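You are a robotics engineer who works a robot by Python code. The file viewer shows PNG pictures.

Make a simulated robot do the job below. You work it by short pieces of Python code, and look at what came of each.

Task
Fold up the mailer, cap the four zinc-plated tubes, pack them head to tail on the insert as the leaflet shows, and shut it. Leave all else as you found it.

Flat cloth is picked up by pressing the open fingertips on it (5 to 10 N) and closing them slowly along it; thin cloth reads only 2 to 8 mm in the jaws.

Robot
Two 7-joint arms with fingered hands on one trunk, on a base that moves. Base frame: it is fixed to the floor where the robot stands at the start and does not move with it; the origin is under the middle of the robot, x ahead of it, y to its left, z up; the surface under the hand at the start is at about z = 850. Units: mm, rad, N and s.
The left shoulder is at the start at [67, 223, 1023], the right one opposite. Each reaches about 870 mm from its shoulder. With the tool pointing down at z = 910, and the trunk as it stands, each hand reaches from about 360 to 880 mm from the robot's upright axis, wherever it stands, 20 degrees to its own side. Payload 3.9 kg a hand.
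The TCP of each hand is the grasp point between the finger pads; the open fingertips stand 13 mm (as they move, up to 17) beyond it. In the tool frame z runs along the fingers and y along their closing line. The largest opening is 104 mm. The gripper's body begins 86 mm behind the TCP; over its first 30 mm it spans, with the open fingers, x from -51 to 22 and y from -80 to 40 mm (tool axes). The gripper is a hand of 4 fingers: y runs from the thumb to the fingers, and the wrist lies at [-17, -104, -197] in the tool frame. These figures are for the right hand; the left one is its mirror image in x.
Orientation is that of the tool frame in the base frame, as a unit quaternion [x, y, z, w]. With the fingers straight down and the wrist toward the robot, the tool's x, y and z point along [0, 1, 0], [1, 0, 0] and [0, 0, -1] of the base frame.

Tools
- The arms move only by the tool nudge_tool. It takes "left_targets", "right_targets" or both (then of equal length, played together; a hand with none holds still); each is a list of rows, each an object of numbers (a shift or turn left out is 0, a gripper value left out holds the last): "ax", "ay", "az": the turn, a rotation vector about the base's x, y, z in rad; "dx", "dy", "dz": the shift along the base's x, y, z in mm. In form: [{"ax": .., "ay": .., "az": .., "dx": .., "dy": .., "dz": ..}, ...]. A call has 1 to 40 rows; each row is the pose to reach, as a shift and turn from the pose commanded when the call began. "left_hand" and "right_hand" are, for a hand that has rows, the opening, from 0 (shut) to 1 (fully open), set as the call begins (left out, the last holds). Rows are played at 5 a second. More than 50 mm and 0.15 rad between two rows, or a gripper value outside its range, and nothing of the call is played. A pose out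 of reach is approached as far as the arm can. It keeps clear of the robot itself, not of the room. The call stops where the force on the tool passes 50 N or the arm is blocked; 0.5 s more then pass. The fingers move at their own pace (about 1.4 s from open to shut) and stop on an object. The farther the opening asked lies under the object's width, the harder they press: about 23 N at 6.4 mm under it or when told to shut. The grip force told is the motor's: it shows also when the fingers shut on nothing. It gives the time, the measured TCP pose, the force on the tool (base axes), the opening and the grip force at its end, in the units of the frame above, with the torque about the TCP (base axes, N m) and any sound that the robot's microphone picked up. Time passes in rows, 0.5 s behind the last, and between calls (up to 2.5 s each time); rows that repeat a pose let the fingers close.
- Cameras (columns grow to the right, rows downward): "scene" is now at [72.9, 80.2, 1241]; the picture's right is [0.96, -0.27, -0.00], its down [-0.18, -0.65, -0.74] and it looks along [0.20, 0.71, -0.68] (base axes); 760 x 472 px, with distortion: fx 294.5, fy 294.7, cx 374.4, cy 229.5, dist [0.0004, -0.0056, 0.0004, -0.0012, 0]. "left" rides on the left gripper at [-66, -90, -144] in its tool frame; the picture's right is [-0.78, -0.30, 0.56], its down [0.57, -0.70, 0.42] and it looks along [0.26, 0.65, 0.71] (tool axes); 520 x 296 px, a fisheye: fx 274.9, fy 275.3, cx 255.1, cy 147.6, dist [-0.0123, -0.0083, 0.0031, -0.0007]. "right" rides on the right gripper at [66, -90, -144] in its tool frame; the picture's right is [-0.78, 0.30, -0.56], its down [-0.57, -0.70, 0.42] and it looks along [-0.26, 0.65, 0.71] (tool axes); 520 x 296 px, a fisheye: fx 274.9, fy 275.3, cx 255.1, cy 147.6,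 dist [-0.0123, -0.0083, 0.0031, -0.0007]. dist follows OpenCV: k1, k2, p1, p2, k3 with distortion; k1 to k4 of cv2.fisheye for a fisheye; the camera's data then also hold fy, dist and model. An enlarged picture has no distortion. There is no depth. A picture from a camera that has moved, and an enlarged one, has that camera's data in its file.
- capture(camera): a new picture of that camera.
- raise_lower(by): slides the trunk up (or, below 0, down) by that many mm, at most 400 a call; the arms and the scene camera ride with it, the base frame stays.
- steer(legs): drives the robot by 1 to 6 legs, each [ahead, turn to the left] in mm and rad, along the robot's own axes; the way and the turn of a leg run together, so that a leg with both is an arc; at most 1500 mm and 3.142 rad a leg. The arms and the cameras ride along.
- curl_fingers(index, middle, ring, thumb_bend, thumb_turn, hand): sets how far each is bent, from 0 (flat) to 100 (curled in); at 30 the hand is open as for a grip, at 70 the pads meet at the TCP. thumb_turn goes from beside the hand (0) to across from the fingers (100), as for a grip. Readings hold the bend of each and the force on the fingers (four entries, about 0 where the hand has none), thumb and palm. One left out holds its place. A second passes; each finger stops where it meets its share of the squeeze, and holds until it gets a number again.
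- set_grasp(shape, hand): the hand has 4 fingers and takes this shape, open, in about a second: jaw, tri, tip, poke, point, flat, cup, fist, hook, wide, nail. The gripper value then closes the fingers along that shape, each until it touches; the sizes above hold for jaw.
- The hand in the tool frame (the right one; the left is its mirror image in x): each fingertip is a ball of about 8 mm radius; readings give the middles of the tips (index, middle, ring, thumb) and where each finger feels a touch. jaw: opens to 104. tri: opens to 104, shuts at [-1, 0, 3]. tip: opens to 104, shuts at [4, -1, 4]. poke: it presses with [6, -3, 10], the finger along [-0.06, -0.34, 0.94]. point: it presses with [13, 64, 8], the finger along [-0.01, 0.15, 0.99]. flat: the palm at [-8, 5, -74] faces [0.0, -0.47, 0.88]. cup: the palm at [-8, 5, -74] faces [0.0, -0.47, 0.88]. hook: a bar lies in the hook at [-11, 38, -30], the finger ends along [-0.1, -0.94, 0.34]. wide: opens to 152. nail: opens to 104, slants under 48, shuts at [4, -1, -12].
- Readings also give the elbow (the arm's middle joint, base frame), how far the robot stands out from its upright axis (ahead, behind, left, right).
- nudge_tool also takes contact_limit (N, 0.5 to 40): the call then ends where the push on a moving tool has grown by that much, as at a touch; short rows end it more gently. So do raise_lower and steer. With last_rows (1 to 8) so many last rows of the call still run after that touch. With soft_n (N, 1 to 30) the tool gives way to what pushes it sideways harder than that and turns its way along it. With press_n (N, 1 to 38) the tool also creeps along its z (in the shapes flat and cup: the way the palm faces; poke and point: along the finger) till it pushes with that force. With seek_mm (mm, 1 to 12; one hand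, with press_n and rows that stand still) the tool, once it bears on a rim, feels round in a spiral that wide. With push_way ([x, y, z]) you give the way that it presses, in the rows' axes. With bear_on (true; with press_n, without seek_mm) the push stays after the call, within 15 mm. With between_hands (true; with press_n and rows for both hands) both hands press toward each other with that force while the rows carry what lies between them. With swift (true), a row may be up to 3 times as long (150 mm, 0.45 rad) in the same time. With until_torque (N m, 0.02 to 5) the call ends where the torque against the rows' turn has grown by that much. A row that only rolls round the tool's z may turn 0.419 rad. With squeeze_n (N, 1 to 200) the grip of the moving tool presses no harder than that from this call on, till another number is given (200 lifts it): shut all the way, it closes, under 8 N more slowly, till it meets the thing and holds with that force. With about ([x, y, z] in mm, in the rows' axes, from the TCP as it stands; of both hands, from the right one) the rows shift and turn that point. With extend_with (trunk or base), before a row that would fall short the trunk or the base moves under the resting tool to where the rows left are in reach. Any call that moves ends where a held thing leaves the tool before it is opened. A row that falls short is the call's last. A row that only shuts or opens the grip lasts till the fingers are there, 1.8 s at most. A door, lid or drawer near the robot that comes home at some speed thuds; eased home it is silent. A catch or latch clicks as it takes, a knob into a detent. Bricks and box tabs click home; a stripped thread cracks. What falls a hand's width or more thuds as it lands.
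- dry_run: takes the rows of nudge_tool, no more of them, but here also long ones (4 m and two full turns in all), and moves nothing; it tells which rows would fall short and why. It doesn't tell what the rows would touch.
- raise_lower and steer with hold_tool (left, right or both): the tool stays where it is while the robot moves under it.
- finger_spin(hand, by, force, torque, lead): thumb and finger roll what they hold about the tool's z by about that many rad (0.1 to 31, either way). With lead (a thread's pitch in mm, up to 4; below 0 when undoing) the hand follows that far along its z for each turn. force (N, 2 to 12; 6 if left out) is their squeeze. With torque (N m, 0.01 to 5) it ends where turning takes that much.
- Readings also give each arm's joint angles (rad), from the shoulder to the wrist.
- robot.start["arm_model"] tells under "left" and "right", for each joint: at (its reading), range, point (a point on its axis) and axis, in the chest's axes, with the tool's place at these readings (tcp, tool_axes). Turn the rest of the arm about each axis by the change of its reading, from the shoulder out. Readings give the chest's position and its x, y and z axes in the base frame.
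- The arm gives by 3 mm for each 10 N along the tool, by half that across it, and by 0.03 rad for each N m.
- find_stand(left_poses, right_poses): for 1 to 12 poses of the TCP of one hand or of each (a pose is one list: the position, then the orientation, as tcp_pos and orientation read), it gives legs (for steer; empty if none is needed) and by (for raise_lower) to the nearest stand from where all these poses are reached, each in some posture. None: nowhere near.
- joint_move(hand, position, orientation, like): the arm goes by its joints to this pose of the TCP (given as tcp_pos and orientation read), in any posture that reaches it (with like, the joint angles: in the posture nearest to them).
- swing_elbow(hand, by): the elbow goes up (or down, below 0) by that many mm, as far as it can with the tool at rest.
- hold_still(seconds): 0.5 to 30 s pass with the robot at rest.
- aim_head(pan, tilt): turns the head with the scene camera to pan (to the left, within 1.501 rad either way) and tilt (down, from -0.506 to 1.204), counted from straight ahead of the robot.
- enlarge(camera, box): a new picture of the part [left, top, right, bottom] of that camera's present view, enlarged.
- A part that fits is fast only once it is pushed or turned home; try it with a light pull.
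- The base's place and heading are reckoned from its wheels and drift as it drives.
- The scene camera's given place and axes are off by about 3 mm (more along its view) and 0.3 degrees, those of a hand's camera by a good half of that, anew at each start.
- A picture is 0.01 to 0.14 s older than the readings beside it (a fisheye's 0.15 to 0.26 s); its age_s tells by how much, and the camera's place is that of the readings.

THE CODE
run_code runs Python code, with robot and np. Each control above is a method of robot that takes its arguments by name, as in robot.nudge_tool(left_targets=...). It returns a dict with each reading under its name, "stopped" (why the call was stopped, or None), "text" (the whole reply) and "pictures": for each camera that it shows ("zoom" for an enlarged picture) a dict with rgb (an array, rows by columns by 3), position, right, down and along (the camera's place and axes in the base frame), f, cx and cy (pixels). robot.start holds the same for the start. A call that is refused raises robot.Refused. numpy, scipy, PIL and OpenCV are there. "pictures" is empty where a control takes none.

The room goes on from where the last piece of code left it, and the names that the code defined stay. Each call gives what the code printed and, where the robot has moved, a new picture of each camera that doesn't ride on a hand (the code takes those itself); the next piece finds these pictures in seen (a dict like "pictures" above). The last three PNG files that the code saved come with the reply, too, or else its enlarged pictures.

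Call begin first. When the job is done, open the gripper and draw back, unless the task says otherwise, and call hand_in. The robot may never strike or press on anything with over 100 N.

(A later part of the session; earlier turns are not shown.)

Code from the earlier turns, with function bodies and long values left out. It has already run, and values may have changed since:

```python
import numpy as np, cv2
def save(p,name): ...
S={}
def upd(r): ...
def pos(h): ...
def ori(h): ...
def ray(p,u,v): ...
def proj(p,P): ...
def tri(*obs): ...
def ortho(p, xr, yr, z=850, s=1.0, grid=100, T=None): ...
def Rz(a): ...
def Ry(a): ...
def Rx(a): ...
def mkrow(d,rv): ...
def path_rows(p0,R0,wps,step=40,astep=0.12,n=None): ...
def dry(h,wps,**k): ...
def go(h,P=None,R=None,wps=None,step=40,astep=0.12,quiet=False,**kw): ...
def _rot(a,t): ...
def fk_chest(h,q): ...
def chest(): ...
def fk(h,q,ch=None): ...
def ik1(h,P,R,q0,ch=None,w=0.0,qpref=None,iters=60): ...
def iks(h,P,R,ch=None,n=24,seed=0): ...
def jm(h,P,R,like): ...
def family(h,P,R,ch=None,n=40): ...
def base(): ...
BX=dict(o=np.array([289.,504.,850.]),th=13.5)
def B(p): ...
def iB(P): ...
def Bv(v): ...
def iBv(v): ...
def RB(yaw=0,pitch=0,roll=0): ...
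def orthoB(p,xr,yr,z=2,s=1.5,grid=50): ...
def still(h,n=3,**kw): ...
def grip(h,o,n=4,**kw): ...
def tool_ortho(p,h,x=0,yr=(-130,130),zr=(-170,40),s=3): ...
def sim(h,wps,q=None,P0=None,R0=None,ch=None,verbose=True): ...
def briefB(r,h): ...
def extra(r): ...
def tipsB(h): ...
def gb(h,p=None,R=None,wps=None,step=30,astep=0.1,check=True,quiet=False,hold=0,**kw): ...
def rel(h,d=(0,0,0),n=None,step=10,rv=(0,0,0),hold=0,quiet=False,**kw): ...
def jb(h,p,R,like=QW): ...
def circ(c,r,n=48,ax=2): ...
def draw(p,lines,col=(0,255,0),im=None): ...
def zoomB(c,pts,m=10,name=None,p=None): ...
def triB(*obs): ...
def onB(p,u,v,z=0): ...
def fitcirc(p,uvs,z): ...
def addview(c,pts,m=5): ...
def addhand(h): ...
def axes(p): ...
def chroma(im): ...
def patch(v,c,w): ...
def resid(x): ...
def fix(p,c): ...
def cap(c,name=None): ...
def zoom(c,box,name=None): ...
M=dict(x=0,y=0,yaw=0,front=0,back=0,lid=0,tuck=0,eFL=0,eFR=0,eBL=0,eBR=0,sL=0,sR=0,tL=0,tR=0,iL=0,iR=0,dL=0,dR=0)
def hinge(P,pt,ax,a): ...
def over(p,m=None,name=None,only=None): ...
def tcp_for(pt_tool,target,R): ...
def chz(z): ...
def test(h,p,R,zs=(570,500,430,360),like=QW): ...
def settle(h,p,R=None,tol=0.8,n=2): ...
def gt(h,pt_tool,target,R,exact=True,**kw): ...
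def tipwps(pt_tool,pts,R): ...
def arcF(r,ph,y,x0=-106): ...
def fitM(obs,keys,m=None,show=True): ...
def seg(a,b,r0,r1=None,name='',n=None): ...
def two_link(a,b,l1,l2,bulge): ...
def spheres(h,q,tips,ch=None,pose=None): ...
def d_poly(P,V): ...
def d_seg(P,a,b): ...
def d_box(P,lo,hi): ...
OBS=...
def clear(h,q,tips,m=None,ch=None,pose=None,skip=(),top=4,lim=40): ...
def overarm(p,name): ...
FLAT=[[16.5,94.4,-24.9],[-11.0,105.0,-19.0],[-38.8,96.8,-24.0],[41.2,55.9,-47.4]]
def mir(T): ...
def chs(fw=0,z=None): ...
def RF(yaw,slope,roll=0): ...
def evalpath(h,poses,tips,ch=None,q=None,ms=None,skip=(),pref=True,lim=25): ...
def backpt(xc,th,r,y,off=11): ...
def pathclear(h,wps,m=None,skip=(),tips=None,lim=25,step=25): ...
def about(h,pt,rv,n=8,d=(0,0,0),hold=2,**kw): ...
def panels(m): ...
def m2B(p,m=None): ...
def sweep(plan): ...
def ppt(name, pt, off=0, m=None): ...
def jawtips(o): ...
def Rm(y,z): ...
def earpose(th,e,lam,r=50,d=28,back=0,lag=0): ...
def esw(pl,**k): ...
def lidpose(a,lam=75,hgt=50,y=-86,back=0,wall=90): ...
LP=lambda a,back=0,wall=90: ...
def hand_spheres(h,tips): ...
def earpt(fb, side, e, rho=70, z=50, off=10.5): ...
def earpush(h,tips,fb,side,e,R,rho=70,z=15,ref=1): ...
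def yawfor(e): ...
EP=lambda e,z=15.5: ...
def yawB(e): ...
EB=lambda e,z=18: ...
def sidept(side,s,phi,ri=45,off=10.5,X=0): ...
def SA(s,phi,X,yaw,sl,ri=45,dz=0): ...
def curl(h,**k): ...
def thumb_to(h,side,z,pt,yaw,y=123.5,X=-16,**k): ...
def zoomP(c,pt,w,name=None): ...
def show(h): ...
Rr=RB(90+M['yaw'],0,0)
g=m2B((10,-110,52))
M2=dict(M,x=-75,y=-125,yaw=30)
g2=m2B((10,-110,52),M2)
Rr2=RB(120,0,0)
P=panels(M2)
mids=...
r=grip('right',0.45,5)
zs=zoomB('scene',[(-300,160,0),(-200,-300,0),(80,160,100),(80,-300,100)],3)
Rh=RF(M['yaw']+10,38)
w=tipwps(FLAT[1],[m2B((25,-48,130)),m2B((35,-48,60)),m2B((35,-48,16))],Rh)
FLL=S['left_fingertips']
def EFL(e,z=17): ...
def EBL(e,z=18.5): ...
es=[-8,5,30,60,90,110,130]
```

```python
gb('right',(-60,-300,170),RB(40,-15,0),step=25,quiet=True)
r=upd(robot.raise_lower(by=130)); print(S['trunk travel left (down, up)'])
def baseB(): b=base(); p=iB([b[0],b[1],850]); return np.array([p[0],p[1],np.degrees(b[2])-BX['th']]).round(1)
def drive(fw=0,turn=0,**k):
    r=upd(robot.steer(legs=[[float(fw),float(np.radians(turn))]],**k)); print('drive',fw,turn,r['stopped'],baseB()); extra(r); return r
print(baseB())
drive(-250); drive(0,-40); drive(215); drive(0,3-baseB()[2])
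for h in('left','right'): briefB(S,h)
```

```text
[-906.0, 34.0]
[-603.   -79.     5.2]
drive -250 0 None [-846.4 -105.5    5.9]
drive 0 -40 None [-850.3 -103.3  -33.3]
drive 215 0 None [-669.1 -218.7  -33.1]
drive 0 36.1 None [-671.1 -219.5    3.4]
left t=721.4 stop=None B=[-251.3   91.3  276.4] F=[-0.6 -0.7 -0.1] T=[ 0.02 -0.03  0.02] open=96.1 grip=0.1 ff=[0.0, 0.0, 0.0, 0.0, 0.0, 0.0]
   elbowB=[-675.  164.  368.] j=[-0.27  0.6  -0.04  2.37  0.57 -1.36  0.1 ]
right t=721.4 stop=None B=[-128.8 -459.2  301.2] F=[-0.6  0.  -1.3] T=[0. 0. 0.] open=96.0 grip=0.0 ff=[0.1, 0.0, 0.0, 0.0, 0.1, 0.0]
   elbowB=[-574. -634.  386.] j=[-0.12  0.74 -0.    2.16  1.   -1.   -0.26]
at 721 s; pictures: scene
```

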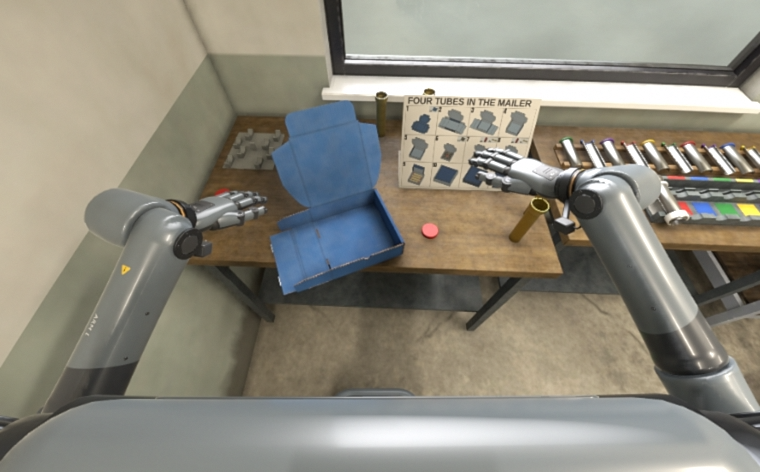

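```python
gb('right',(-100,-400,280),RB(35,-15,0),step=25,quiet=True)
r=upd(robot.raise_lower(by=-150)); upd(robot.aim_head(pan=0.15,tilt=0.9))
zs=zoomB('scene',[(-300,160,0),(-200,-300,0),(80,160,100),(80,-300,100)],3); over(zs,name='a.png'); save(zs,'b.png')
```

```text
at 726 s; pictures: scene, a.png, b.png
```

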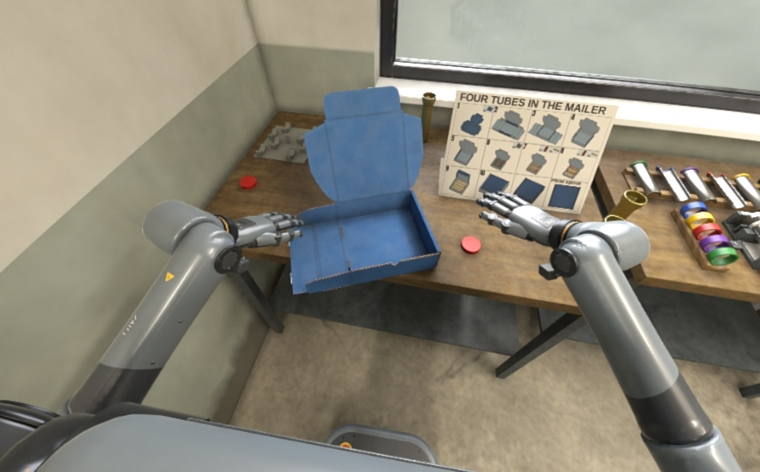

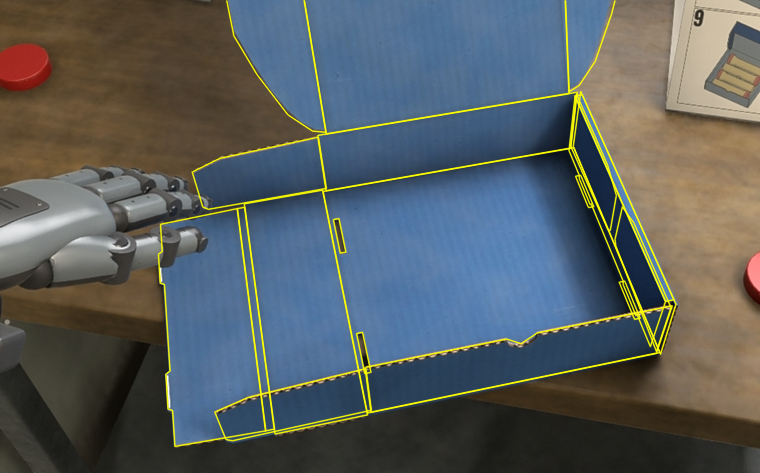

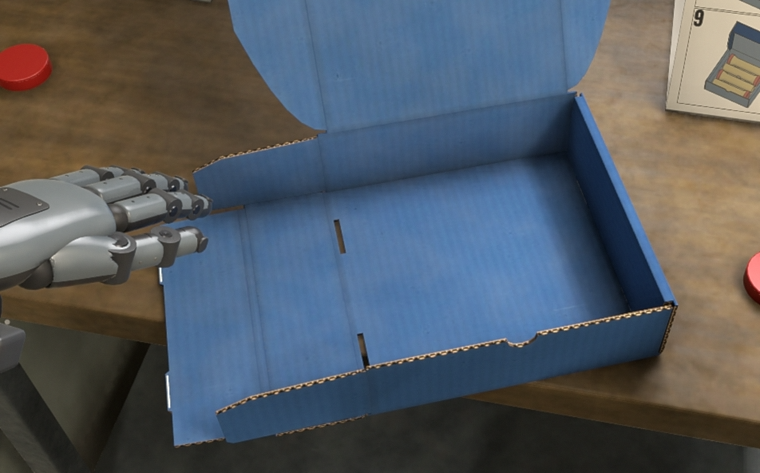

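```python
w=tipwps(FLAT[1],[m2B((20,-48,140)),m2B((35,-48,60)),m2B((35,-48,18))],Rh); pathclear('right',w,M)
gb('right',wps=w,step=15,quiet=True)
r=still('right',10,press_n=15,push_way=[0,0,-1],bear_on=True); briefB(r,'right')
p0,R0=EFL(-10,19); w=[(p0+[20,70,60],R0),(p0+[-12,45,5],R0),(p0,R0)]; pathclear('left',w,M)
pathclear('left',w+[EFL(e) for e in range(5,131,15)],None)
```

```text
path right margin 0.43 err 0.0 q [ 0.4  0.3 -0.7  1.6  0.3 -1.2  0.3] [(6, 'floor', 'middle_t'), (9, 'table', 'middle_t'), (16, 'iR', 'ring'), (16, 'tR', 'ring'), (22, 'eBR', 'ring'), (22, 'sR', 'palm')]
right t=733.4 stop=None B=[-105.2 -200.7   -5.9] F=[-3.  -2.6 14.4] T=[ 0.77 -1.28 -0.1 ] open=0.1 grip=0.0 ff=[0.3, 12.9, 0.2, 0.0, 0.1, 0.0]
   elbowB=[-443. -478.  202.] j=[ 0.4   0.27 -0.75  1.51  0.3  -1.06  0.3 ]
  path left margin 0.07 err 0.0 q [-0.8  0.3 -0.3  2.3  0.3 -0.7 -0.3] [(4, 'eFL', 'middle_t'), (24, 'iL', 'ring_t')]
  path left margin 0.07 err 0.0 q [ 0.3  0.7 -0.4  1.5  1.5 -1.2 -1.3] [(8, 'table', 'middle_t')]
at 733 s; pictures: scene
```

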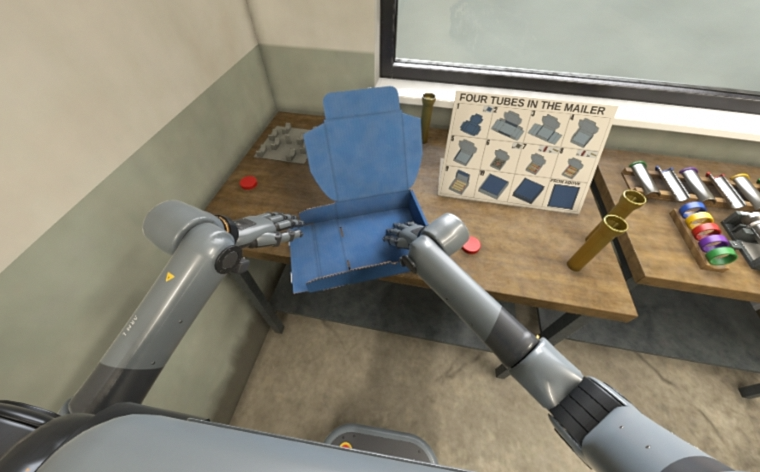

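```python
import inspect,time
names=[n for n,v in globals().items() if inspect.isfunction(v)]
print(names)
print(M)
p=cap('scene'); 
over(p,M,'o.png')
```

```text
['save', 'upd', 'pos', 'ori', 'brief', 'ray', 'onz', 'proj', 'tri', 'cap', 'zoom', 'ortho', 'Rz', 'Ry', 'Rx', 'mkrow', 'path_rows', 'dry', 'go', 'least_squares', '_rot', 'fk_chest', 'chest', 'fk', 'ik1', 'iks', 'jm', 'family', 'base', 'B', 'iB', 'Bv', 'iBv', 'RB', 'orthoB', 'still', 'grip', 'tool_ortho', 'sim', 'briefB', 'extra', 'tipsB', 'gb', 'rel', 'jb', 'circ', 'draw', 'zoomB', 'triB', 'onB', 'fitcirc', 'addview', 'addhand', 'axes', 'chroma', 'patch', 'resid', 'fix', 'hinge', 'panels', 'over', 'tcp_for', 'chz', 'test', 'settle', 'gt', 'tipwps', 'arcF', 'fitM', 'seg', 'two_link', 'hand_spheres', 'spheres', 'd_poly', 'd_seg', 'd_box', 'clear', 'overarm', 'mir', 'chs', 'RF', 'evalpath', 'backpt', 'pathclear', 'about', '_pan', 'm2B', 'sweep', 'ppt', 'jawtips', 'Rm', 'earpose', 'esw', 'lidpose', 'LP', 'earpt', 'earpush', 'yawfor', 'EP', 'yawB', 'EB', 'sidept', 'SA', 'curl', 'thumb_to', 'zoomP', 'show', 'EFL', 'EBL', 'baseB', 'drive']
{'x': -66.0, 'y': -122.1, 'yaw': 25.1, 'front': 88.5, 'back': 88.2, 'lid': -22, 'tuck': 0, 'eFL': -0.8, 'eFR': 89, 'eBL': 0.2, 'eBR': 89.5, 'sL': 0, 'sR': 90, 'tL': 0, 'tR': 90, 'iL': 0, 'iR': 90, 'dL': -0.6, 'dR': -17.2, 'tilt': 0}
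at 733 s; pictures: o.png
```

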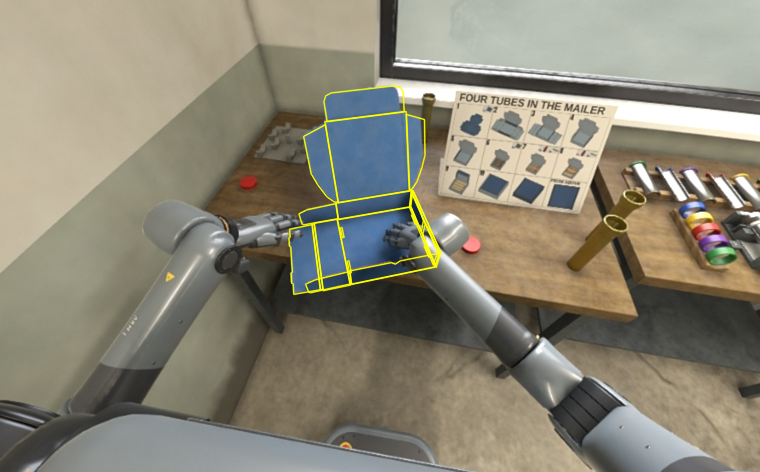

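```python
print(iB(pos('left')).round(1), np.round(S['left_joint angles'],2), S['right_force'] if 'right_force' in S else [k for k in S if 'right' in k])
for fw,z in [(0,None),(-40,None),(-70,None)]:
    print(fw,z)
    es=[-10,20,45,70,90,110,130]
    evalpath('left',[EFL(e,19 if e<0 else 17) for e in es],FLL,chs(fw,z),q=S['left_joint angles'],ms=[dict(M,eFL=max(e,0)) for e in es],skip=('eFL',))
for e in [-10,20,45,70,90,110,130]: print(e,EFL(e)[0].round())
```

```text
[-253.1   90.2  127.1] [-0.27  0.59 -0.04  2.37  0.56 -1.35  0.1 ] ['right_tcp_pos', 'right_orientation', 'right_ft_force', 'right_torque', 'right_opening', 'right_grasp_force', 'right_shape', 'right_bend', 'right_finger forces', 'right_fingertips', 'right_joint angles', 'right_elbow', "right joints allow a turn about the tool's z of", 'right_mean force', 'right hand out of reach, approached as far as the arm can', 'right_touch', 'stopped in row 11 (right hand)', 'stopped in row 6 (right hand)', 'stopped in row 8 (right hand)', 'stopped in row 4 (right hand)', 'right_still pressing with']
0 None
0 e 0.0 mg 0.21 4 [-0.8  0.4 -0.4  2.3  0.2 -0.6 -0.2] el [-827.   73.  260.] []
1 e 0.0 mg 0.29 4 [-0.6  0.6 -0.3  2.2  0.5 -0.6 -0.2] el [-776.  147.  255.] [(5, 'sL', 'middle_t'), (5, 'tL', 'middle_t'), (6, 'iL', 'middle_t')]
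2 e 0.0 mg 0.39 4 [-0.4  0.8 -0.3  2.1  0.8 -0.6 -0.3] el [-717.  199.  263.] [(5, 'sL', 'middle_t'), (8, 'iL', 'ring_t'), (8, 'tL', 'ring_t'), (22, 'table', 'ring_t')]
3 e 0.0 mg 0.57 4 [-0.1  1.  -0.4  1.9  1.3 -0.6 -0.7] el [-632.  247.  294.] [(5, 'sL', 'middle_t'), (9, 'table', 'middle_t'), (17, 'tL', 'ring_t'), (22, 'iL', 'ring_t')]
4 e 0.0 mg 0.75 4 [ 0.1  1.  -0.5  1.8  1.6 -0.8 -1. ] el [-576.  244.  292.] [(5, 'sL', 'middle_t'), (7, 'floor', 'middle_t'), (8, 'table', 'middle_t'), (24, 'tL', 'thumb_t')]
5 e 0.0 mg 0.89 4 [ 0.3  0.9 -0.6  1.6  1.7 -0.9 -1.2] el [-537.  228.  284.] [(5, 'floor', 'middle_t'), (8, 'sL', 'index_t'), (9, 'table', 'middle_t')]
6 e 0.0 mg 0.93 6 [ 0.4  0.9 -0.6  1.5  1.7 -1.1 -1.3] el [-502.  211.  279.] [(5, 'floor', 'middle_t'), (8, 'table', 'middle_t'), (17, 'sL', 'index_t')]
-40 None
0 e 0.0 mg 0.27 4 [-0.7  0.4 -0.3  2.2  0.2 -0.7 -0.1] el [-833.   79.  234.] []
1 e 0.0 mg 0.36 4 [-0.5  0.6 -0.3  2.1  0.6 -0.7 -0.2] el [-781.  146.  234.] [(5, 'sL', 'middle_t'), (5, 'tL', 'middle_t'), (6, 'iL', 'middle_t')]
2 e 0.001 mg 0.48 4 [-0.3  0.8 -0.3  2.   0.8 -0.7 -0.4] el [-724.  192.  245.] [(5, 'sL', 'middle_t'), (8, 'iL', 'ring_t'), (8, 'tL', 'ring_t'), (22, 'table', 'ring_t')]
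3 e 0.0 mg 0.69 4 [-0.   0.9 -0.4  1.8  1.3 -0.7 -0.7] el [-643.  230.  274.] [(5, 'sL', 'middle_t'), (9, 'table', 'middle_t'), (17, 'tL', 'ring_t'), (22, 'iL', 'ring_t')]
4 e 0.0 mg 0.9 4 [ 0.2  0.9 -0.5  1.6  1.6 -0.9 -1.1] el [-585.  222.  276.] [(5, 'sL', 'middle_t'), (7, 'floor', 'middle_t'), (8, 'table', 'middle_t'), (24, 'tL', 'thumb_t')]
5 e 0.0 mg 0.98 6 [ 0.4  0.8 -0.5  1.4  1.6 -1.  -1.2] el [-544.  204.  273.] [(5, 'floor', 'middle_t'), (8, 'sL', 'index_t'), (9, 'table', 'middle_t')]
6 e 0.0 mg 0.86 6 [ 0.5  0.7 -0.6  1.3  1.7 -1.1 -1.4] el [-507.  183.  275.] [(5, 'floor', 'middle_t'), (9, 'table', 'middle_t'), (17, 'sL', 'index_t')]
-70 None
0 e 0.0 mg 0.32 4 [-0.6  0.4 -0.3  2.2  0.3 -0.7 -0.1] el [-836.   83.  218.] []
1 e 0.0 mg 0.43 4 [-0.4  0.6 -0.3  2.1  0.6 -0.7 -0.2] el [-784.  145.  222.] [(5, 'sL', 'middle_t'), (5, 'tL', 'middle_t'), (6, 'iL', 'middle_t')]
2 e 0.001 mg 0.56 4 [-0.2  0.7 -0.3  2.   0.9 -0.7 -0.4] el [-727.  186.  235.] [(5, 'sL', 'middle_t'), (8, 'iL', 'ring_t'), (8, 'tL', 'ring_t'), (22, 'table', 'ring_t')]
3 e 0.0 mg 0.79 4 [ 0.1  0.9 -0.4  1.7  1.4 -0.8 -0.8] el [-649.  217.  264.] [(5, 'sL', 'middle_t'), (9, 'table', 'middle_t'), (17, 'tL', 'ring_t'), (22, 'iL', 'ring_t')]
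4 e 0.0 mg 1.03 4 [ 0.3  0.8 -0.5  1.5  1.6 -0.9 -1.1] el [-589.  205.  269.] [(5, 'sL', 'middle_t'), (7, 'floor', 'middle_t'), (8, 'table', 'middle_t'), (24, 'tL', 'thumb_t')]
5 e 0.0 mg 0.93 6 [ 0.5  0.7 -0.5  1.3  1.6 -1.1 -1.3] el [-546.  184.  271.] [(5, 'floor', 'middle_t'), (8, 'sL', 'index_t'), (9, 'table', 'middle_t')]
6 e 0.0 mg 0.81 6 [ 0.6  0.7 -0.6  1.1  1.7 -1.2 -1.4] el [-507.  158.  278.] [(5, 'floor', 'middle_t'), (9, 'table', 'middle_t'), (17, 'sL', 'index_t')]
-10 [-375.   -3.  -18.]
20 [-331.   36.  -18.]
45 [-288.   50.  -18.]
70 [-243.   60.  -18.]
90 [-209.   57.  -18.]
110 [-185.   42.  -18.]
130 [-169.   23.  -18.]
at 733 s; pictures: none, as the robot has not moved
```

```python
drive(-50,0,hold_tool='right'); briefB(S,'right'); briefB(S,'left'); print(S.get('right_still pressing with'))
p0,R0=EFL(-10,19)
for w in ([(p0+[-5,60,60],R0),(p0+[-20,35,5],R0),(p0,R0)],[(p0+[-10,30,70],R0),(p0+[-20,10,10],R0),(p0,R0)]):
    pathclear('left',w,M,tips=FLL)
```

```text
drive -50 0 None [-712.8 -222.9    3.6]
right t=735.1 stop=None B=[-100.5 -198.6   -3.7] F=[-1.9 -1.1 15.2] T=[ 0.81 -1.51  0.09] open=0.1 grip=0.0 ff=[0.0, 15.5, 0.0, 0.0, 0.0, 0.0]
   elbowB=[-452. -461.  224.] j=[ 0.54  0.22 -0.72  1.3   0.39 -1.    0.24]
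left t=735.1 stop=None B=[-300.1   87.8  126.4] F=[-0.8  0.5  0.1] T=[-0.01  0.    0.02] open=96.1 grip=0.0 ff=[0.0, 0.0, 0.0, 0.0, 0.0, 0.1]
   elbowB=[-722.  162.  215.] j=[-0.27  0.59 -0.04  2.37  0.56 -1.35  0.1 ]
15
  path left margin 0.1 err 0.0 q [-0.7  0.3 -0.3  2.2  0.3 -0.7 -0.2] [(15, 'eFL', 'ring_t')]
  path left margin 0.05 err 0.0 q [-0.7  0.4 -0.3  2.2  0.3 -0.7 -0.2] [(15, 'eFL', 'ring_t')]
at 735 s; pictures: scene
```

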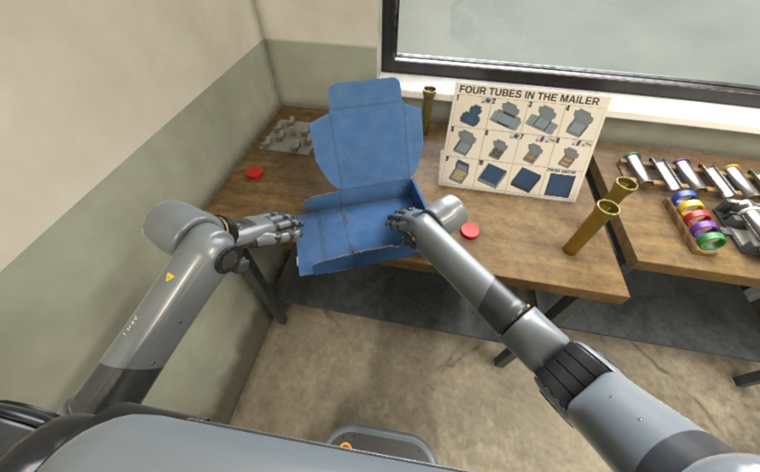

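```python
w=[(p0+[10,75,75],R0),(p0+[-18,50,25],R0),(p0+[-15,20,0],R0),(p0,R0)]
pathclear('left',w,M,tips=FLL)
w2=[(p0+[35,75,70],R0),(p0+[-5,65,20],R0),(p0+[-18,30,0],R0),(p0,R0)]
pathclear('left',w2,M,tips=FLL)
print(Rz(-M['yaw']).apply(tipsB('left')-[M['x'],M['y'],0]).round(1))
print(Rz(-M['yaw']).apply(panels(M)['eFL']-[M['x'],M['y'],0]).round(1))
print(Rz(-M['yaw']).apply(p0+iBv(R0.apply(FLL))-[M['x'],M['y'],0]).round(1))
```

```text
path left margin 0.1 err 0.0 q [-0.7  0.3 -0.3  2.2  0.3 -0.8 -0.3] [(15, 'eFL', 'ring_t')]
  path left margin 0.14 err 0.0 q [-0.7  0.3 -0.3  2.2  0.3 -0.8 -0.3] [(8, 'eFL', 'middle_t')]
[[ -59.2  215.8  147.1]
 [ -32.5  231.   142.4]
 [ -22.4  258.9  146.7]
 [-103.5  221.   170.9]]
[[-109.6  110.     5. ]
 [-111.2  110.    67. ]
 [-112.2  191.    61.9]
 [-112.3  215.    51.9]
 [-111.1  215.     9. ]
 [-111.   211.     5. ]]
[[-177.5  162.4   21.6]
 [-148.9  174.1   19. ]
 [-136.2  201.2   21.6]
 [-223.6  175.1   38.2]]
at 735 s; pictures: none, as the robot has not moved
```

```python
r=gb('left',wps=w,check=False,contact_limit=5,hold=1)
print(np.round(S['left_joint angles'],2)); show('left')
p=cap('scene'); over(p,M,'o.png'); pl=cap('left'); over(pl,M,'l.png')
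```

```text
left t=745.4 stop=None B=[-372.7   -0.4  -15.3] F=[ 0.2 -0.   0.9] T=[ 0.02 -0.01  0.01] open=96.1 grip=0.0 ff=[0.0, 0.1, 0.0, 0.0, 0.0, 0.0]
   elbowB=[-834.   54.  226.] j=[-0.67  0.3  -0.3   2.23  0.29 -0.75 -0.26]
[-0.67  0.3  -0.3   2.23  0.29 -0.75 -0.26]
[0.0, 0.0, 0.0, 70.0, 1.0] [[-174.4  163.9   22. ]
 [-145.8  175.6   19.5]
 [-133.2  202.7   22.1]
 [-220.5  176.5   38.7]]
at 745 s; pictures: scene, o.png, l.png
```

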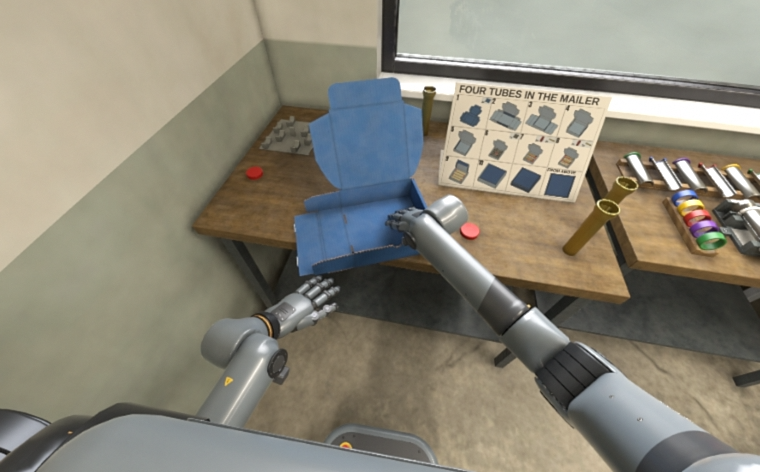

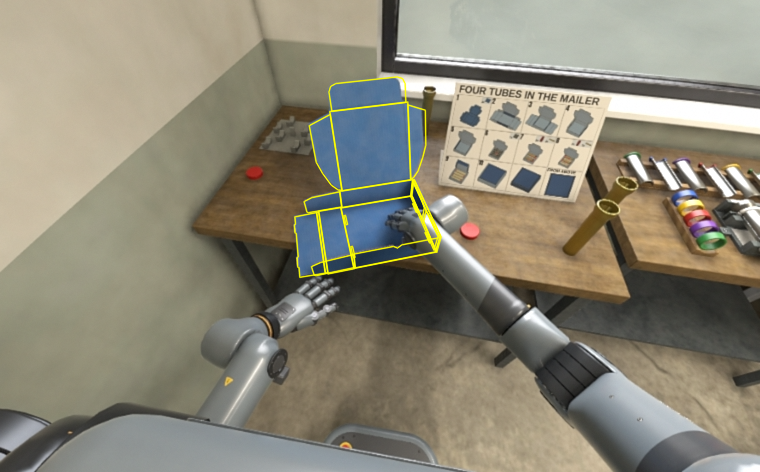

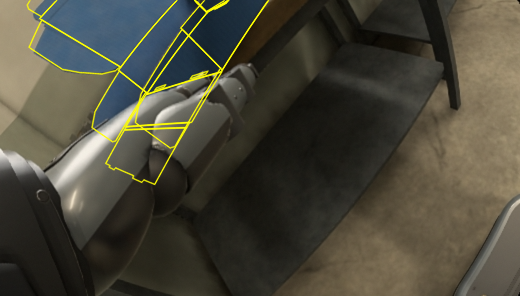

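```python
z=zoomB('scene',np.vstack([panels(M)[k] for k in ['floor','iL','eFL','eBL','front','back']]),15); over(z,M,'o.png'); save(z,'z.png')
```

```text
at 745 s; pictures: o.png, z.png
```

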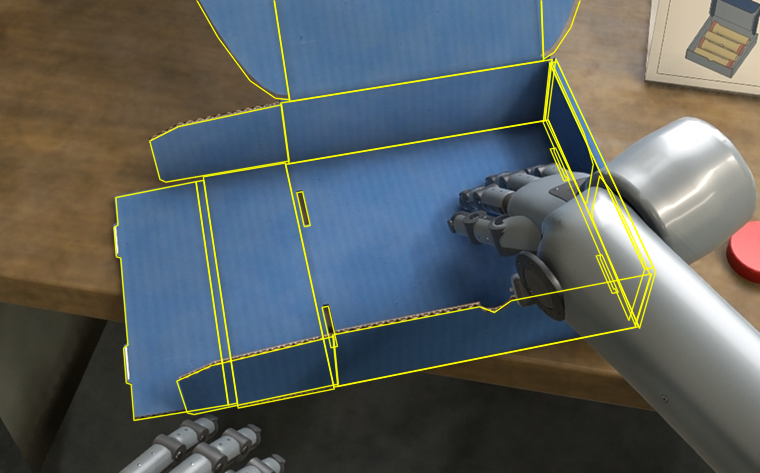

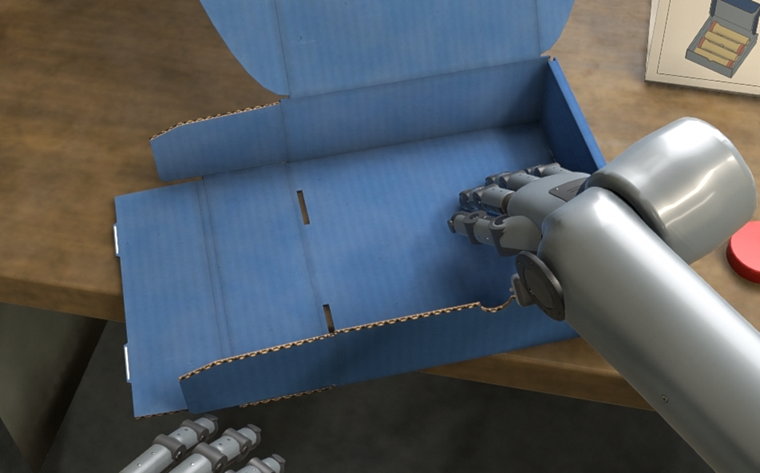

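```python
settle('left',p0,R0)
r=gb('left',wps=[EFL(e) for e in [5,20,35,50,70]],step=14,astep=0.08,contact_limit=6,check=False); show('left'); briefB(S,'right')
z=zoomB('scene',np.vstack([panels(M)[k] for k in ['floor','iL','eFL','eBL','front','back']]),15); over(z,dict(M,eFL=70),'o.png')
```

```text
left settled [-375.4   -2.6  -15.1]
left t=753.3 stop=None B=[-243.    57.2  -17.2] F=[-0.2  0.  -0.8] T=[-0.02 -0.01 -0.02] open=96.1 grip=0.1 ff=[0.0, 0.4, 0.0, 0.0, 0.0, 0.0]
   elbowB=[-658.  187.  228.] j=[-0.05  0.7  -0.25  1.79  1.21 -0.93 -0.83]
[0.0, 0.0, 1.0, 70.0, 1.0] [[ -78.9  145.4   20.4]
 [ -48.2  143.2   14.7]
 [ -23.8  157.8   20.3]
 [-112.1  179.8   36.9]]
right t=753.3 stop=None B=[-100.7 -198.7   -3.6] F=[-0.1 -0.6 14.8] T=[ 0.76 -1.44 -0.01] open=0.1 grip=0.0 ff=[0.1, 14.9, 0.1, 0.0, 0.0, 0.0]
   elbowB=[-453. -459.  221.] j=[ 0.54  0.22 -0.72  1.3   0.39 -0.99  0.24]
at 753 s; pictures: scene, o.png
```

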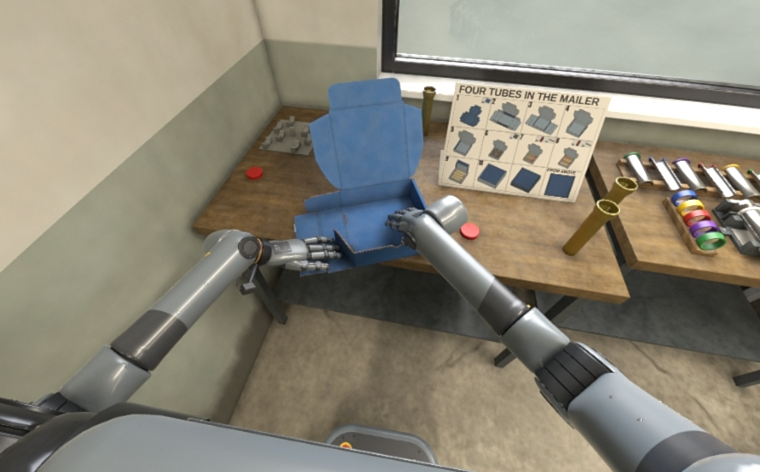

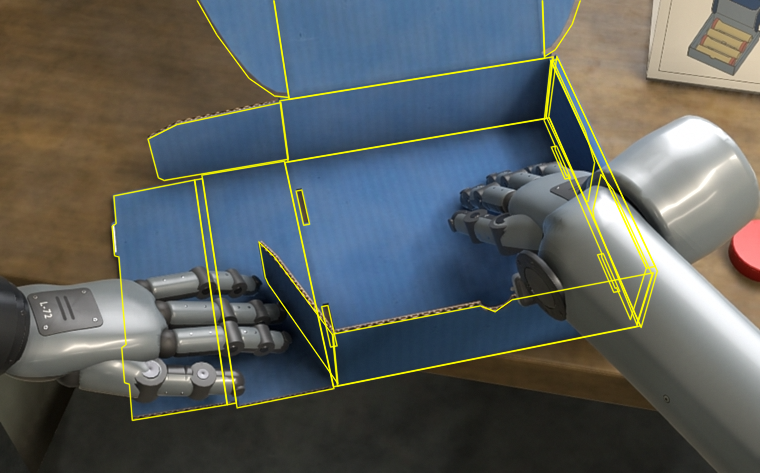

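```python
r=gb('left',wps=[EFL(e,18) for e in [85,100,115,130]],step=10,astep=0.07,contact_limit=6,check=False,hold=2); show('left')
z=zoomB('scene',np.vstack([panels(M)[k] for k in ['floor','iL','eFL','eBL','front','back']]),15); over(z,dict(M,eFL=130),'o.png')
if not r['stopped']:
    r=gb('left',wps=[EFL(e,20) for e in [110,90]]+[(EFL(90,20)[0]+Rz(M['yaw']).apply([0,35,10]),EFL(90)[1])],step=16,astep=0.1,check=False,hold=2)
    z=zoomB('scene',np.vstack([panels(M)[k] for k in ['floor','iL','eFL','eBL','front','back']]),15); over(z,dict(M,eFL=90),'o2.png')
```

```text
left t=757.7 stop=None B=[-169.8   27.9  -15.4] F=[0.6 1.  0.6] T=[-0.04 -0.01  0.  ] open=96.1 grip=0.1 ff=[1.2, 0.4, 0.0, 0.0, 0.1, 0.0]
   elbowB=[-512.  156.  253.] j=[ 0.45  0.61 -0.4   1.25  1.48 -1.28 -1.36]
[1.0, 2.0, 1.0, 70.0, 1.0] [[-70.7  97.9  19.8]
 [-45.9  83.1  10.7]
 [-18.3  80.2  21. ]
 [-83.5 143.4  38.3]]
left t=760.0 stop=None B=[-224.3   86.4   -4.8] F=[-1.7 -0.9  0. ] T=[ 0.01 -0.02  0.01] open=0.0 grip=0.1 ff=[0.1, 0.1, 0.0, 0.1, 0.1, 0.0]
   elbowB=[-609.  199.  246.] j=[ 0.1   0.75 -0.23  1.61  1.44 -1.11 -1.11]
at 760 s; pictures: scene, o.png, o2.png
```

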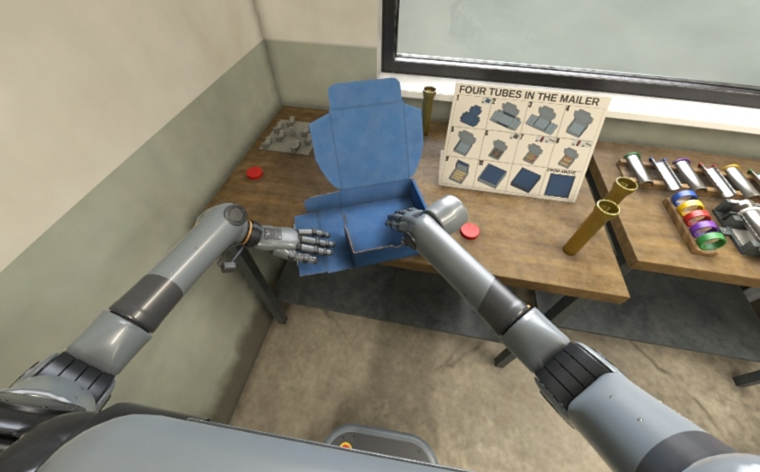

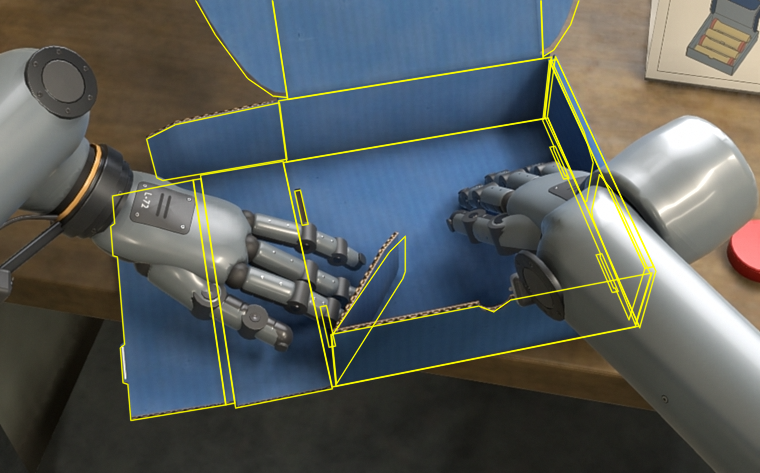

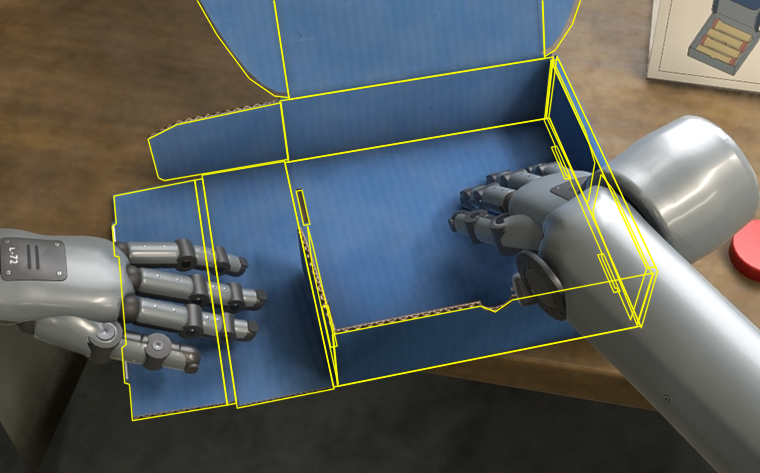

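```python
M['eFL']=89
rel('left',Rz(M['yaw']).apply([0,30,0])+[0,0,110],step=30)
for fw,z in [(100,None),(140,None),(180,None)]:
    print(fw,z)
    es=[-10,20,45,70,90,110,129]
    evalpath('left',[EBL(e) for e in es],FLL,chs(fw,z),q=S['left_joint angles'],ms=[dict(M,eBL=max(e,0)) for e in es],skip=('eBL',))
for e in [-10,20,45,70,90,110,130]: 
    p_,R_=EBL(e); print(e,p_.round(),Rz(-M['yaw']).apply(p_+iBv(R_.apply(FLL))-[M['x'],M['y'],0]).round().tolist())
```

```text
left t=761.3 stop=None B=[-235.6  112.1  104.8] F=[ 0.3 -0.7 -0.4] T=[ 0.    0.01 -0.02] open=0.0 grip=0.1 ff=[0.0, 0.0, 0.0, 0.0, 0.0, 0.0]
   elbowB=[-633.  230.  278.] j=[ 0.04  0.91 -0.04  1.85  1.55 -1.25 -0.95]
100 None
0 e 0.158 mg 0.51 6 [ 0.7  0.6 -0.3  0.6  1.6 -1.5 -1.8] el [-351.  159.  310.] [(22, 'sL', 'middle_t'), (24, 'tL', 'index_t'), (25, 'iL', 'index_t'), (25, 'table', 'middle_t')]
1 e 0.011 mg 0.32 4 [ 0.8  0.6 -0.3  0.4  1.6 -1.5 -1.9] el [-334.  146.  320.] [(7, 'sL', 'middle_t'), (7, 'tL', 'index_t'), (8, 'iL', 'index_t'), (9, 'table', 'middle_t')]
2 e 4.977 mg 0.02 4 [ 2.9 -0.2  0.   0.1  2.5 -2.  -3. ] el [-525. -207.  699.] []
3 e 4.957 mg 0.02 4 [ 2.9  0.   0.2  0.1  2.8 -2.  -3. ] el [-524. -155.  740.] []
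4 e 4.865 mg 0.02 4 [ 2.9  0.1 -0.2  0.1  2.8 -2.  -3. ] el [-523. -151.  742.] []
5 e 4.644 mg 0.02 4 [ 2.9 -0.4 -0.1  0.1  2.8 -2.  -3. ] el [-529. -244.  654.] []
6 e 4.651 mg 0.02 4 [ 2.9 -0.3  0.1  0.1  2.8 -2.  -3. ] el [-526. -225.  680.] []
140 None
0 e 0.026 mg 0.22 4 [ 0.9  0.6 -0.3  0.3  1.6 -1.5 -2. ] el [-285.  146.  332.] [(11, 'table', 'middle_t'), (15, 'sL', 'index_t'), (17, 'tL', 'index_t'), (18, 'iL', 'index_t')]
1 e 5.051 mg 0.02 4 [ 2.9  0.1 -0.1  0.1  2.4 -2.  -3. ] el [-484. -130.  752.] []
2 e 4.972 mg 0.02 4 [ 2.9 -0.4  0.1  0.1  2.8 -2.  -3. ] el [-488. -234.  665.] []
3 e 4.905 mg 0.02 4 [ 2.9  0.3  0.1  0.1  2.8 -2.  -3. ] el [-487.  -79.  772.] []
4 e 4.77 mg 0.02 4 [ 2.9 -0.1 -0.3  0.1  2.8 -2.  -3. ] el [-484. -196.  707.] []
5 e 4.624 mg 0.02 4 [ 2.9 -0.4  0.   0.1  2.8 -2.  -3. ] el [-489. -240.  657.] []
6 e 4.669 mg 0.02 4 [ 2.9 -0.1  0.2  0.1  2.8 -2.  -3. ] el [-484. -171.  728.] []
180 None
0 e 0.0 mg 0.51 6 [ 0.5  0.7 -0.2  0.9  1.6 -1.5 -1.7] el [-334.  191.  274.] [(8, 'table', 'middle_t'), (18, 'sL', 'index_t'), (21, 'iL', 'index_t'), (21, 'tL', 'index_t')]
1 e 0.0 mg 0.55 6 [ 0.3  0.7 -0.1  1.2  1.6 -1.5 -1.6] el [-390.  205.  255.] [(6, 'tL', 'index_t'), (7, 'iL', 'index_t'), (7, 'sL', 'middle_t'), (8, 'table', 'middle_t')]
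2 e 0.0 mg 0.62 6 [ 0.1  0.7 -0.1  1.4  1.6 -1.4 -1.5] el [-430.  207.  245.] [(5, 'sL', 'middle_t'), (8, 'table', 'middle_t'), (9, 'tL', 'index_t'), (13, 'iL', 'index_t')]
3 e 0.0 mg 0.77 6 [-0.   0.7 -0.1  1.6  1.6 -1.2 -1.4] el [-477.  204.  236.] [(5, 'sL', 'middle_t'), (8, 'table', 'middle_t'), (16, 'floor', 'middle_t'), (19, 'iL', 'thumb_t')]
4 e 0.0 mg 0.77 4 [-0.1  0.7 -0.1  1.7  1.5 -1.1 -1.2] el [-503.  198.  232.] [(5, 'sL', 'middle_t'), (6, 'floor', 'middle_t'), (8, 'table', 'middle_t'), (17, 'back', 'ring_t')]
5 e 0.0 mg 0.64 4 [-0.2  0.7 -0.1  1.9  1.3 -1.  -1. ] el [-533.  186.  226.] [(5, 'floor', 'middle_t'), (7, 'sL', 'index_t'), (8, 'table', 'middle_t'), (12, 'back', 'ring_t')]
6 e 0.0 mg 0.55 4 [-0.3  0.6 -0.2  2.   1.1 -0.9 -0.8] el [-552.  169.  219.] [(4, 'eFL', 'thumb_t'), (5, 'floor', 'middle_t'), (7, 'sL', 'ring_t'), (8, 'back', 'ring_t')]
-10 [-24. 190. -25.] [[133.0, 183.0, 19.0], [158.0, 165.0, 17.0], [188.0, 169.0, 19.0], [120.0, 230.0, 32.0]]
20 [-61. 175. -25.] [[93.0, 185.0, 19.0], [118.0, 167.0, 17.0], [148.0, 171.0, 19.0], [80.0, 232.0, 32.0]]
45 [-85. 149. -25.] [[63.0, 171.0, 19.0], [89.0, 154.0, 17.0], [118.0, 158.0, 19.0], [49.0, 218.0, 32.0]]
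70 [-105.  120.  -25.] [[44.0, 149.0, 19.0], [71.0, 135.0, 17.0], [100.0, 143.0, 19.0], [23.0, 193.0, 32.0]]
90 [-113.   99.  -25.] [[37.0, 132.0, 19.0], [65.0, 121.0, 17.0], [93.0, 132.0, 19.0], [11.0, 173.0, 32.0]]
110 [-119.   75.  -25.] [[34.0, 111.0, 19.0], [65.0, 105.0, 17.0], [90.0, 120.0, 19.0], [3.0, 149.0, 32.0]]
130 [-119.   52.  -25.] [[39.0, 92.0, 19.0], [69.0, 90.0, 17.0], [92.0, 109.0, 19.0], [2.0, 124.0, 32.0]]
at 761 s; pictures: scene
```

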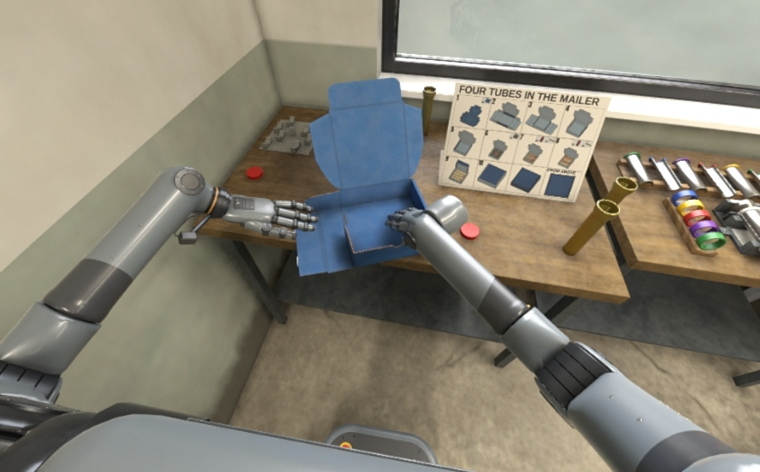

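```python
print({k:v for k,v in S.items() if 'stand' in k or 'out' in k.split('_')[0]})
print(OBS.keys()); 
OBS['capL']=lambda P: d_seg(P,(68,350,0),(68,350,2))-30
for fw,z in [(140,None),(160,None),(175,None)]:
    print(fw,z)
    es=[129,90,45,20,0,-10]
    evalpath('left',[EBL(e) for e in es],FLL,chs(fw,z),q=[-0.3,0.6,-0.2,2,1.1,-.9,-.8],ms=[dict(M,eBL=max(e,0)) for e in es],skip=('eBL','table','sL','tL','iL'),lim=40)
    evalpath('right',[(iB(pos('right')),ori('right'))],FLAT,chs(fw,z),q=S['right_joint angles'],ms=[M])
```

```text
{'stands out': [731.0, 235.0, 525.0, 329.0], "right joints allow a turn about the tool's z of": [1.222, -1.396], 'right hand out of reach, approached as far as the arm can': 'row 1', "left joints allow a turn about the tool's z of": [2.618, -2.967]}
dict_keys(['table', 'wallL', 'wallB', 'sill', 'leaflet', 'insert', 'cap1'])
140 None
0 e 0.0 mg 0.66 4 [-0.2  0.6 -0.2  1.9  1.1 -0.9 -0.8] el [-554.  166.  212.] [(4, 'eFL', 'thumb_t'), (5, 'floor', 'middle_t'), (8, 'back', 'ring_t'), (38, 'dL', 'ring_t')]
1 e 0.0 mg 0.9 4 [ 0.   0.8 -0.2  1.6  1.5 -1.1 -1.2] el [-502.  207.  242.] [(6, 'floor', 'middle_t'), (17, 'back', 'ring_t'), (36, 'eFL', 'index_t')]
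2 e 0.0 mg 0.66 6 [ 0.3  0.8 -0.2  1.2  1.7 -1.4 -1.6] el [-424.  207.  262.] [(33, 'floor', 'middle_t'), (38, 'back', 'middle_t')]
3 e 0.0 mg 0.57 6 [ 0.5  0.7 -0.3  0.9  1.7 -1.4 -1.7] el [-378.  195.  277.] []
4 e 0.0 mg 0.51 4 [ 0.7  0.7 -0.3  0.5  1.7 -1.5 -1.9] el [-322.  170.  304.] [(29, 'wallL', 'w7')]
5 e 0.027 mg 0.43 4 [ 0.7  0.6 -0.2  0.5  1.6 -1.5 -1.9] el [-310.  161.  311.] [(32, 'wallL', 'w7')]
0 e 0.0 mg 0.7 4 [ 0.2  0.3 -0.8  1.8  0.1 -1.1  0.4] el [-419. -501.  182.] [(-4, 'floor', 'middle_t'), (-1, 'table', 'middle_t'), (10, 'iR', 'palm'), (10, 'tR', 'palm')]
160 None
0 e 0.0 mg 0.6 4 [-0.2  0.6 -0.2  1.9  1.1 -0.9 -0.8] el [-553.  167.  215.] [(4, 'eFL', 'thumb_t'), (5, 'floor', 'middle_t'), (8, 'back', 'ring_t'), (38, 'dL', 'ring_t')]
1 e 0.0 mg 0.83 4 [-0.1  0.8 -0.2  1.7  1.5 -1.1 -1.2] el [-501.  212.  244.] [(6, 'floor', 'middle_t'), (17, 'back', 'ring_t'), (36, 'eFL', 'index_t')]
2 e 0.0 mg 0.67 6 [ 0.2  0.8 -0.2  1.3  1.7 -1.3 -1.6] el [-427.  215.  260.] [(33, 'floor', 'middle_t'), (38, 'back', 'middle_t')]
3 e 0.001 mg 0.59 6 [ 0.4  0.8 -0.2  1.1  1.7 -1.4 -1.7] el [-385.  207.  271.] []
4 e 0.0 mg 0.55 6 [ 0.5  0.7 -0.3  0.8  1.7 -1.5 -1.8] el [-345.  193.  284.] [(29, 'wallL', 'w7')]
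5 e 0.0 mg 0.53 6 [ 0.6  0.7 -0.3  0.6  1.7 -1.5 -1.8] el [-318.  180.  296.] [(27, 'wallL', 'w7')]
0 e 0.0 mg 0.65 4 [ 0.1  0.3 -0.8  1.9  0.1 -1.1  0.4] el [-414. -506.  180.] [(-4, 'floor', 'middle_t'), (-1, 'table', 'middle_t'), (10, 'iR', 'palm'), (10, 'tR', 'palm')]
175 None
0 e 0.0 mg 0.56 4 [-0.3  0.6 -0.2  2.   1.1 -0.9 -0.8] el [-553.  168.  218.] [(4, 'eFL', 'thumb_t'), (5, 'floor', 'middle_t'), (8, 'back', 'ring_t'), (38, 'dL', 'ring_t')]
1 e 0.0 mg 0.79 4 [-0.1  0.8 -0.2  1.7  1.6 -1.1 -1.2] el [-501.  215.  247.] [(6, 'floor', 'middle_t'), (17, 'back', 'ring_t'), (36, 'eFL', 'index_t')]
2 e 0.0 mg 0.69 6 [ 0.2  0.8 -0.2  1.4  1.7 -1.3 -1.5] el [-428.  221.  260.] [(33, 'floor', 'middle_t'), (38, 'back', 'middle_t')]
3 e 0.0 mg 0.61 6 [ 0.3  0.8 -0.2  1.1  1.7 -1.4 -1.6] el [-389.  215.  268.] []
4 e 0.001 mg 0.57 6 [ 0.4  0.8 -0.3  0.9  1.7 -1.4 -1.7] el [-353.  204.  277.] [(29, 'wallL', 'w7')]
5 e 0.0 mg 0.55 6 [ 0.5  0.7 -0.3  0.8  1.7 -1.5 -1.8] el [-331.  195.  284.] [(27, 'wallL', 'w7')]
0 e 0.0 mg 0.61 4 [ 0.1  0.4 -0.8  1.9  0.1 -1.1  0.4] el [-411. -509.  179.] [(-4, 'floor', 'middle_t'), (-1, 'table', 'middle_t'), (10, 'iR', 'palm'), (10, 'tR', 'palm')]
at 761 s; pictures: none, as the robot has not moved
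```

```python
drive(165,0,hold_tool='both'); briefB(S,'right'); briefB(S,'left'); print(S.get('right_still pressing with'))
p0,R0=EBL(-10,19.5)
w=[(p0+[0,0,95],R0),(p0,R0)]
pathclear('left',w,M,tips=FLL,lim=40)
z=zoomB('scene',np.vstack([panels(M)[k] for k in ['floor','iL','eFL','eBL','front','back']]),15); over(z,M,'o.png')
```

```text
drive 165 0 None [-554.4 -213.4    3.7]
right t=765.9 stop=None B=[-103.3 -199.1   -4.6] F=[-3.2 -1.7 16.1] T=[ 0.89 -1.52  0.02] open=0.1 grip=0.2 ff=[0.1, 16.2, 0.0, 0.0, 0.1, 0.1]
   elbowB=[-414. -507.  179.] j=[ 0.09  0.35 -0.84  1.88  0.09 -1.14  0.39]
left t=765.9 stop=None B=[-238.   112.   103.7] F=[-0.1 -0.1  0.2] T=[-0.   -0.01 -0.01] open=0.0 grip=0.0 ff=[0.1, 0.0, 0.1, 0.0, 0.0, 0.0]
   elbowB=[-631.  227.  308.] j=[-0.61  0.89  0.29  2.31  1.6  -1.19 -1.02]
15
  path left margin 0.28 err 0.001 q [ 0.6  0.7 -0.2  0.7  1.6 -1.5 -1.8] [(6, 'eBL', 'thumb_t'), (9, 'dL', 'middle_t'), (9, 'table', 'middle_t'), (18, 'sL', 'index_t'), (21, 'tL', 'index_t'), (22, 'iL', 'index_t')]
at 766 s; pictures: scene, o.png
```

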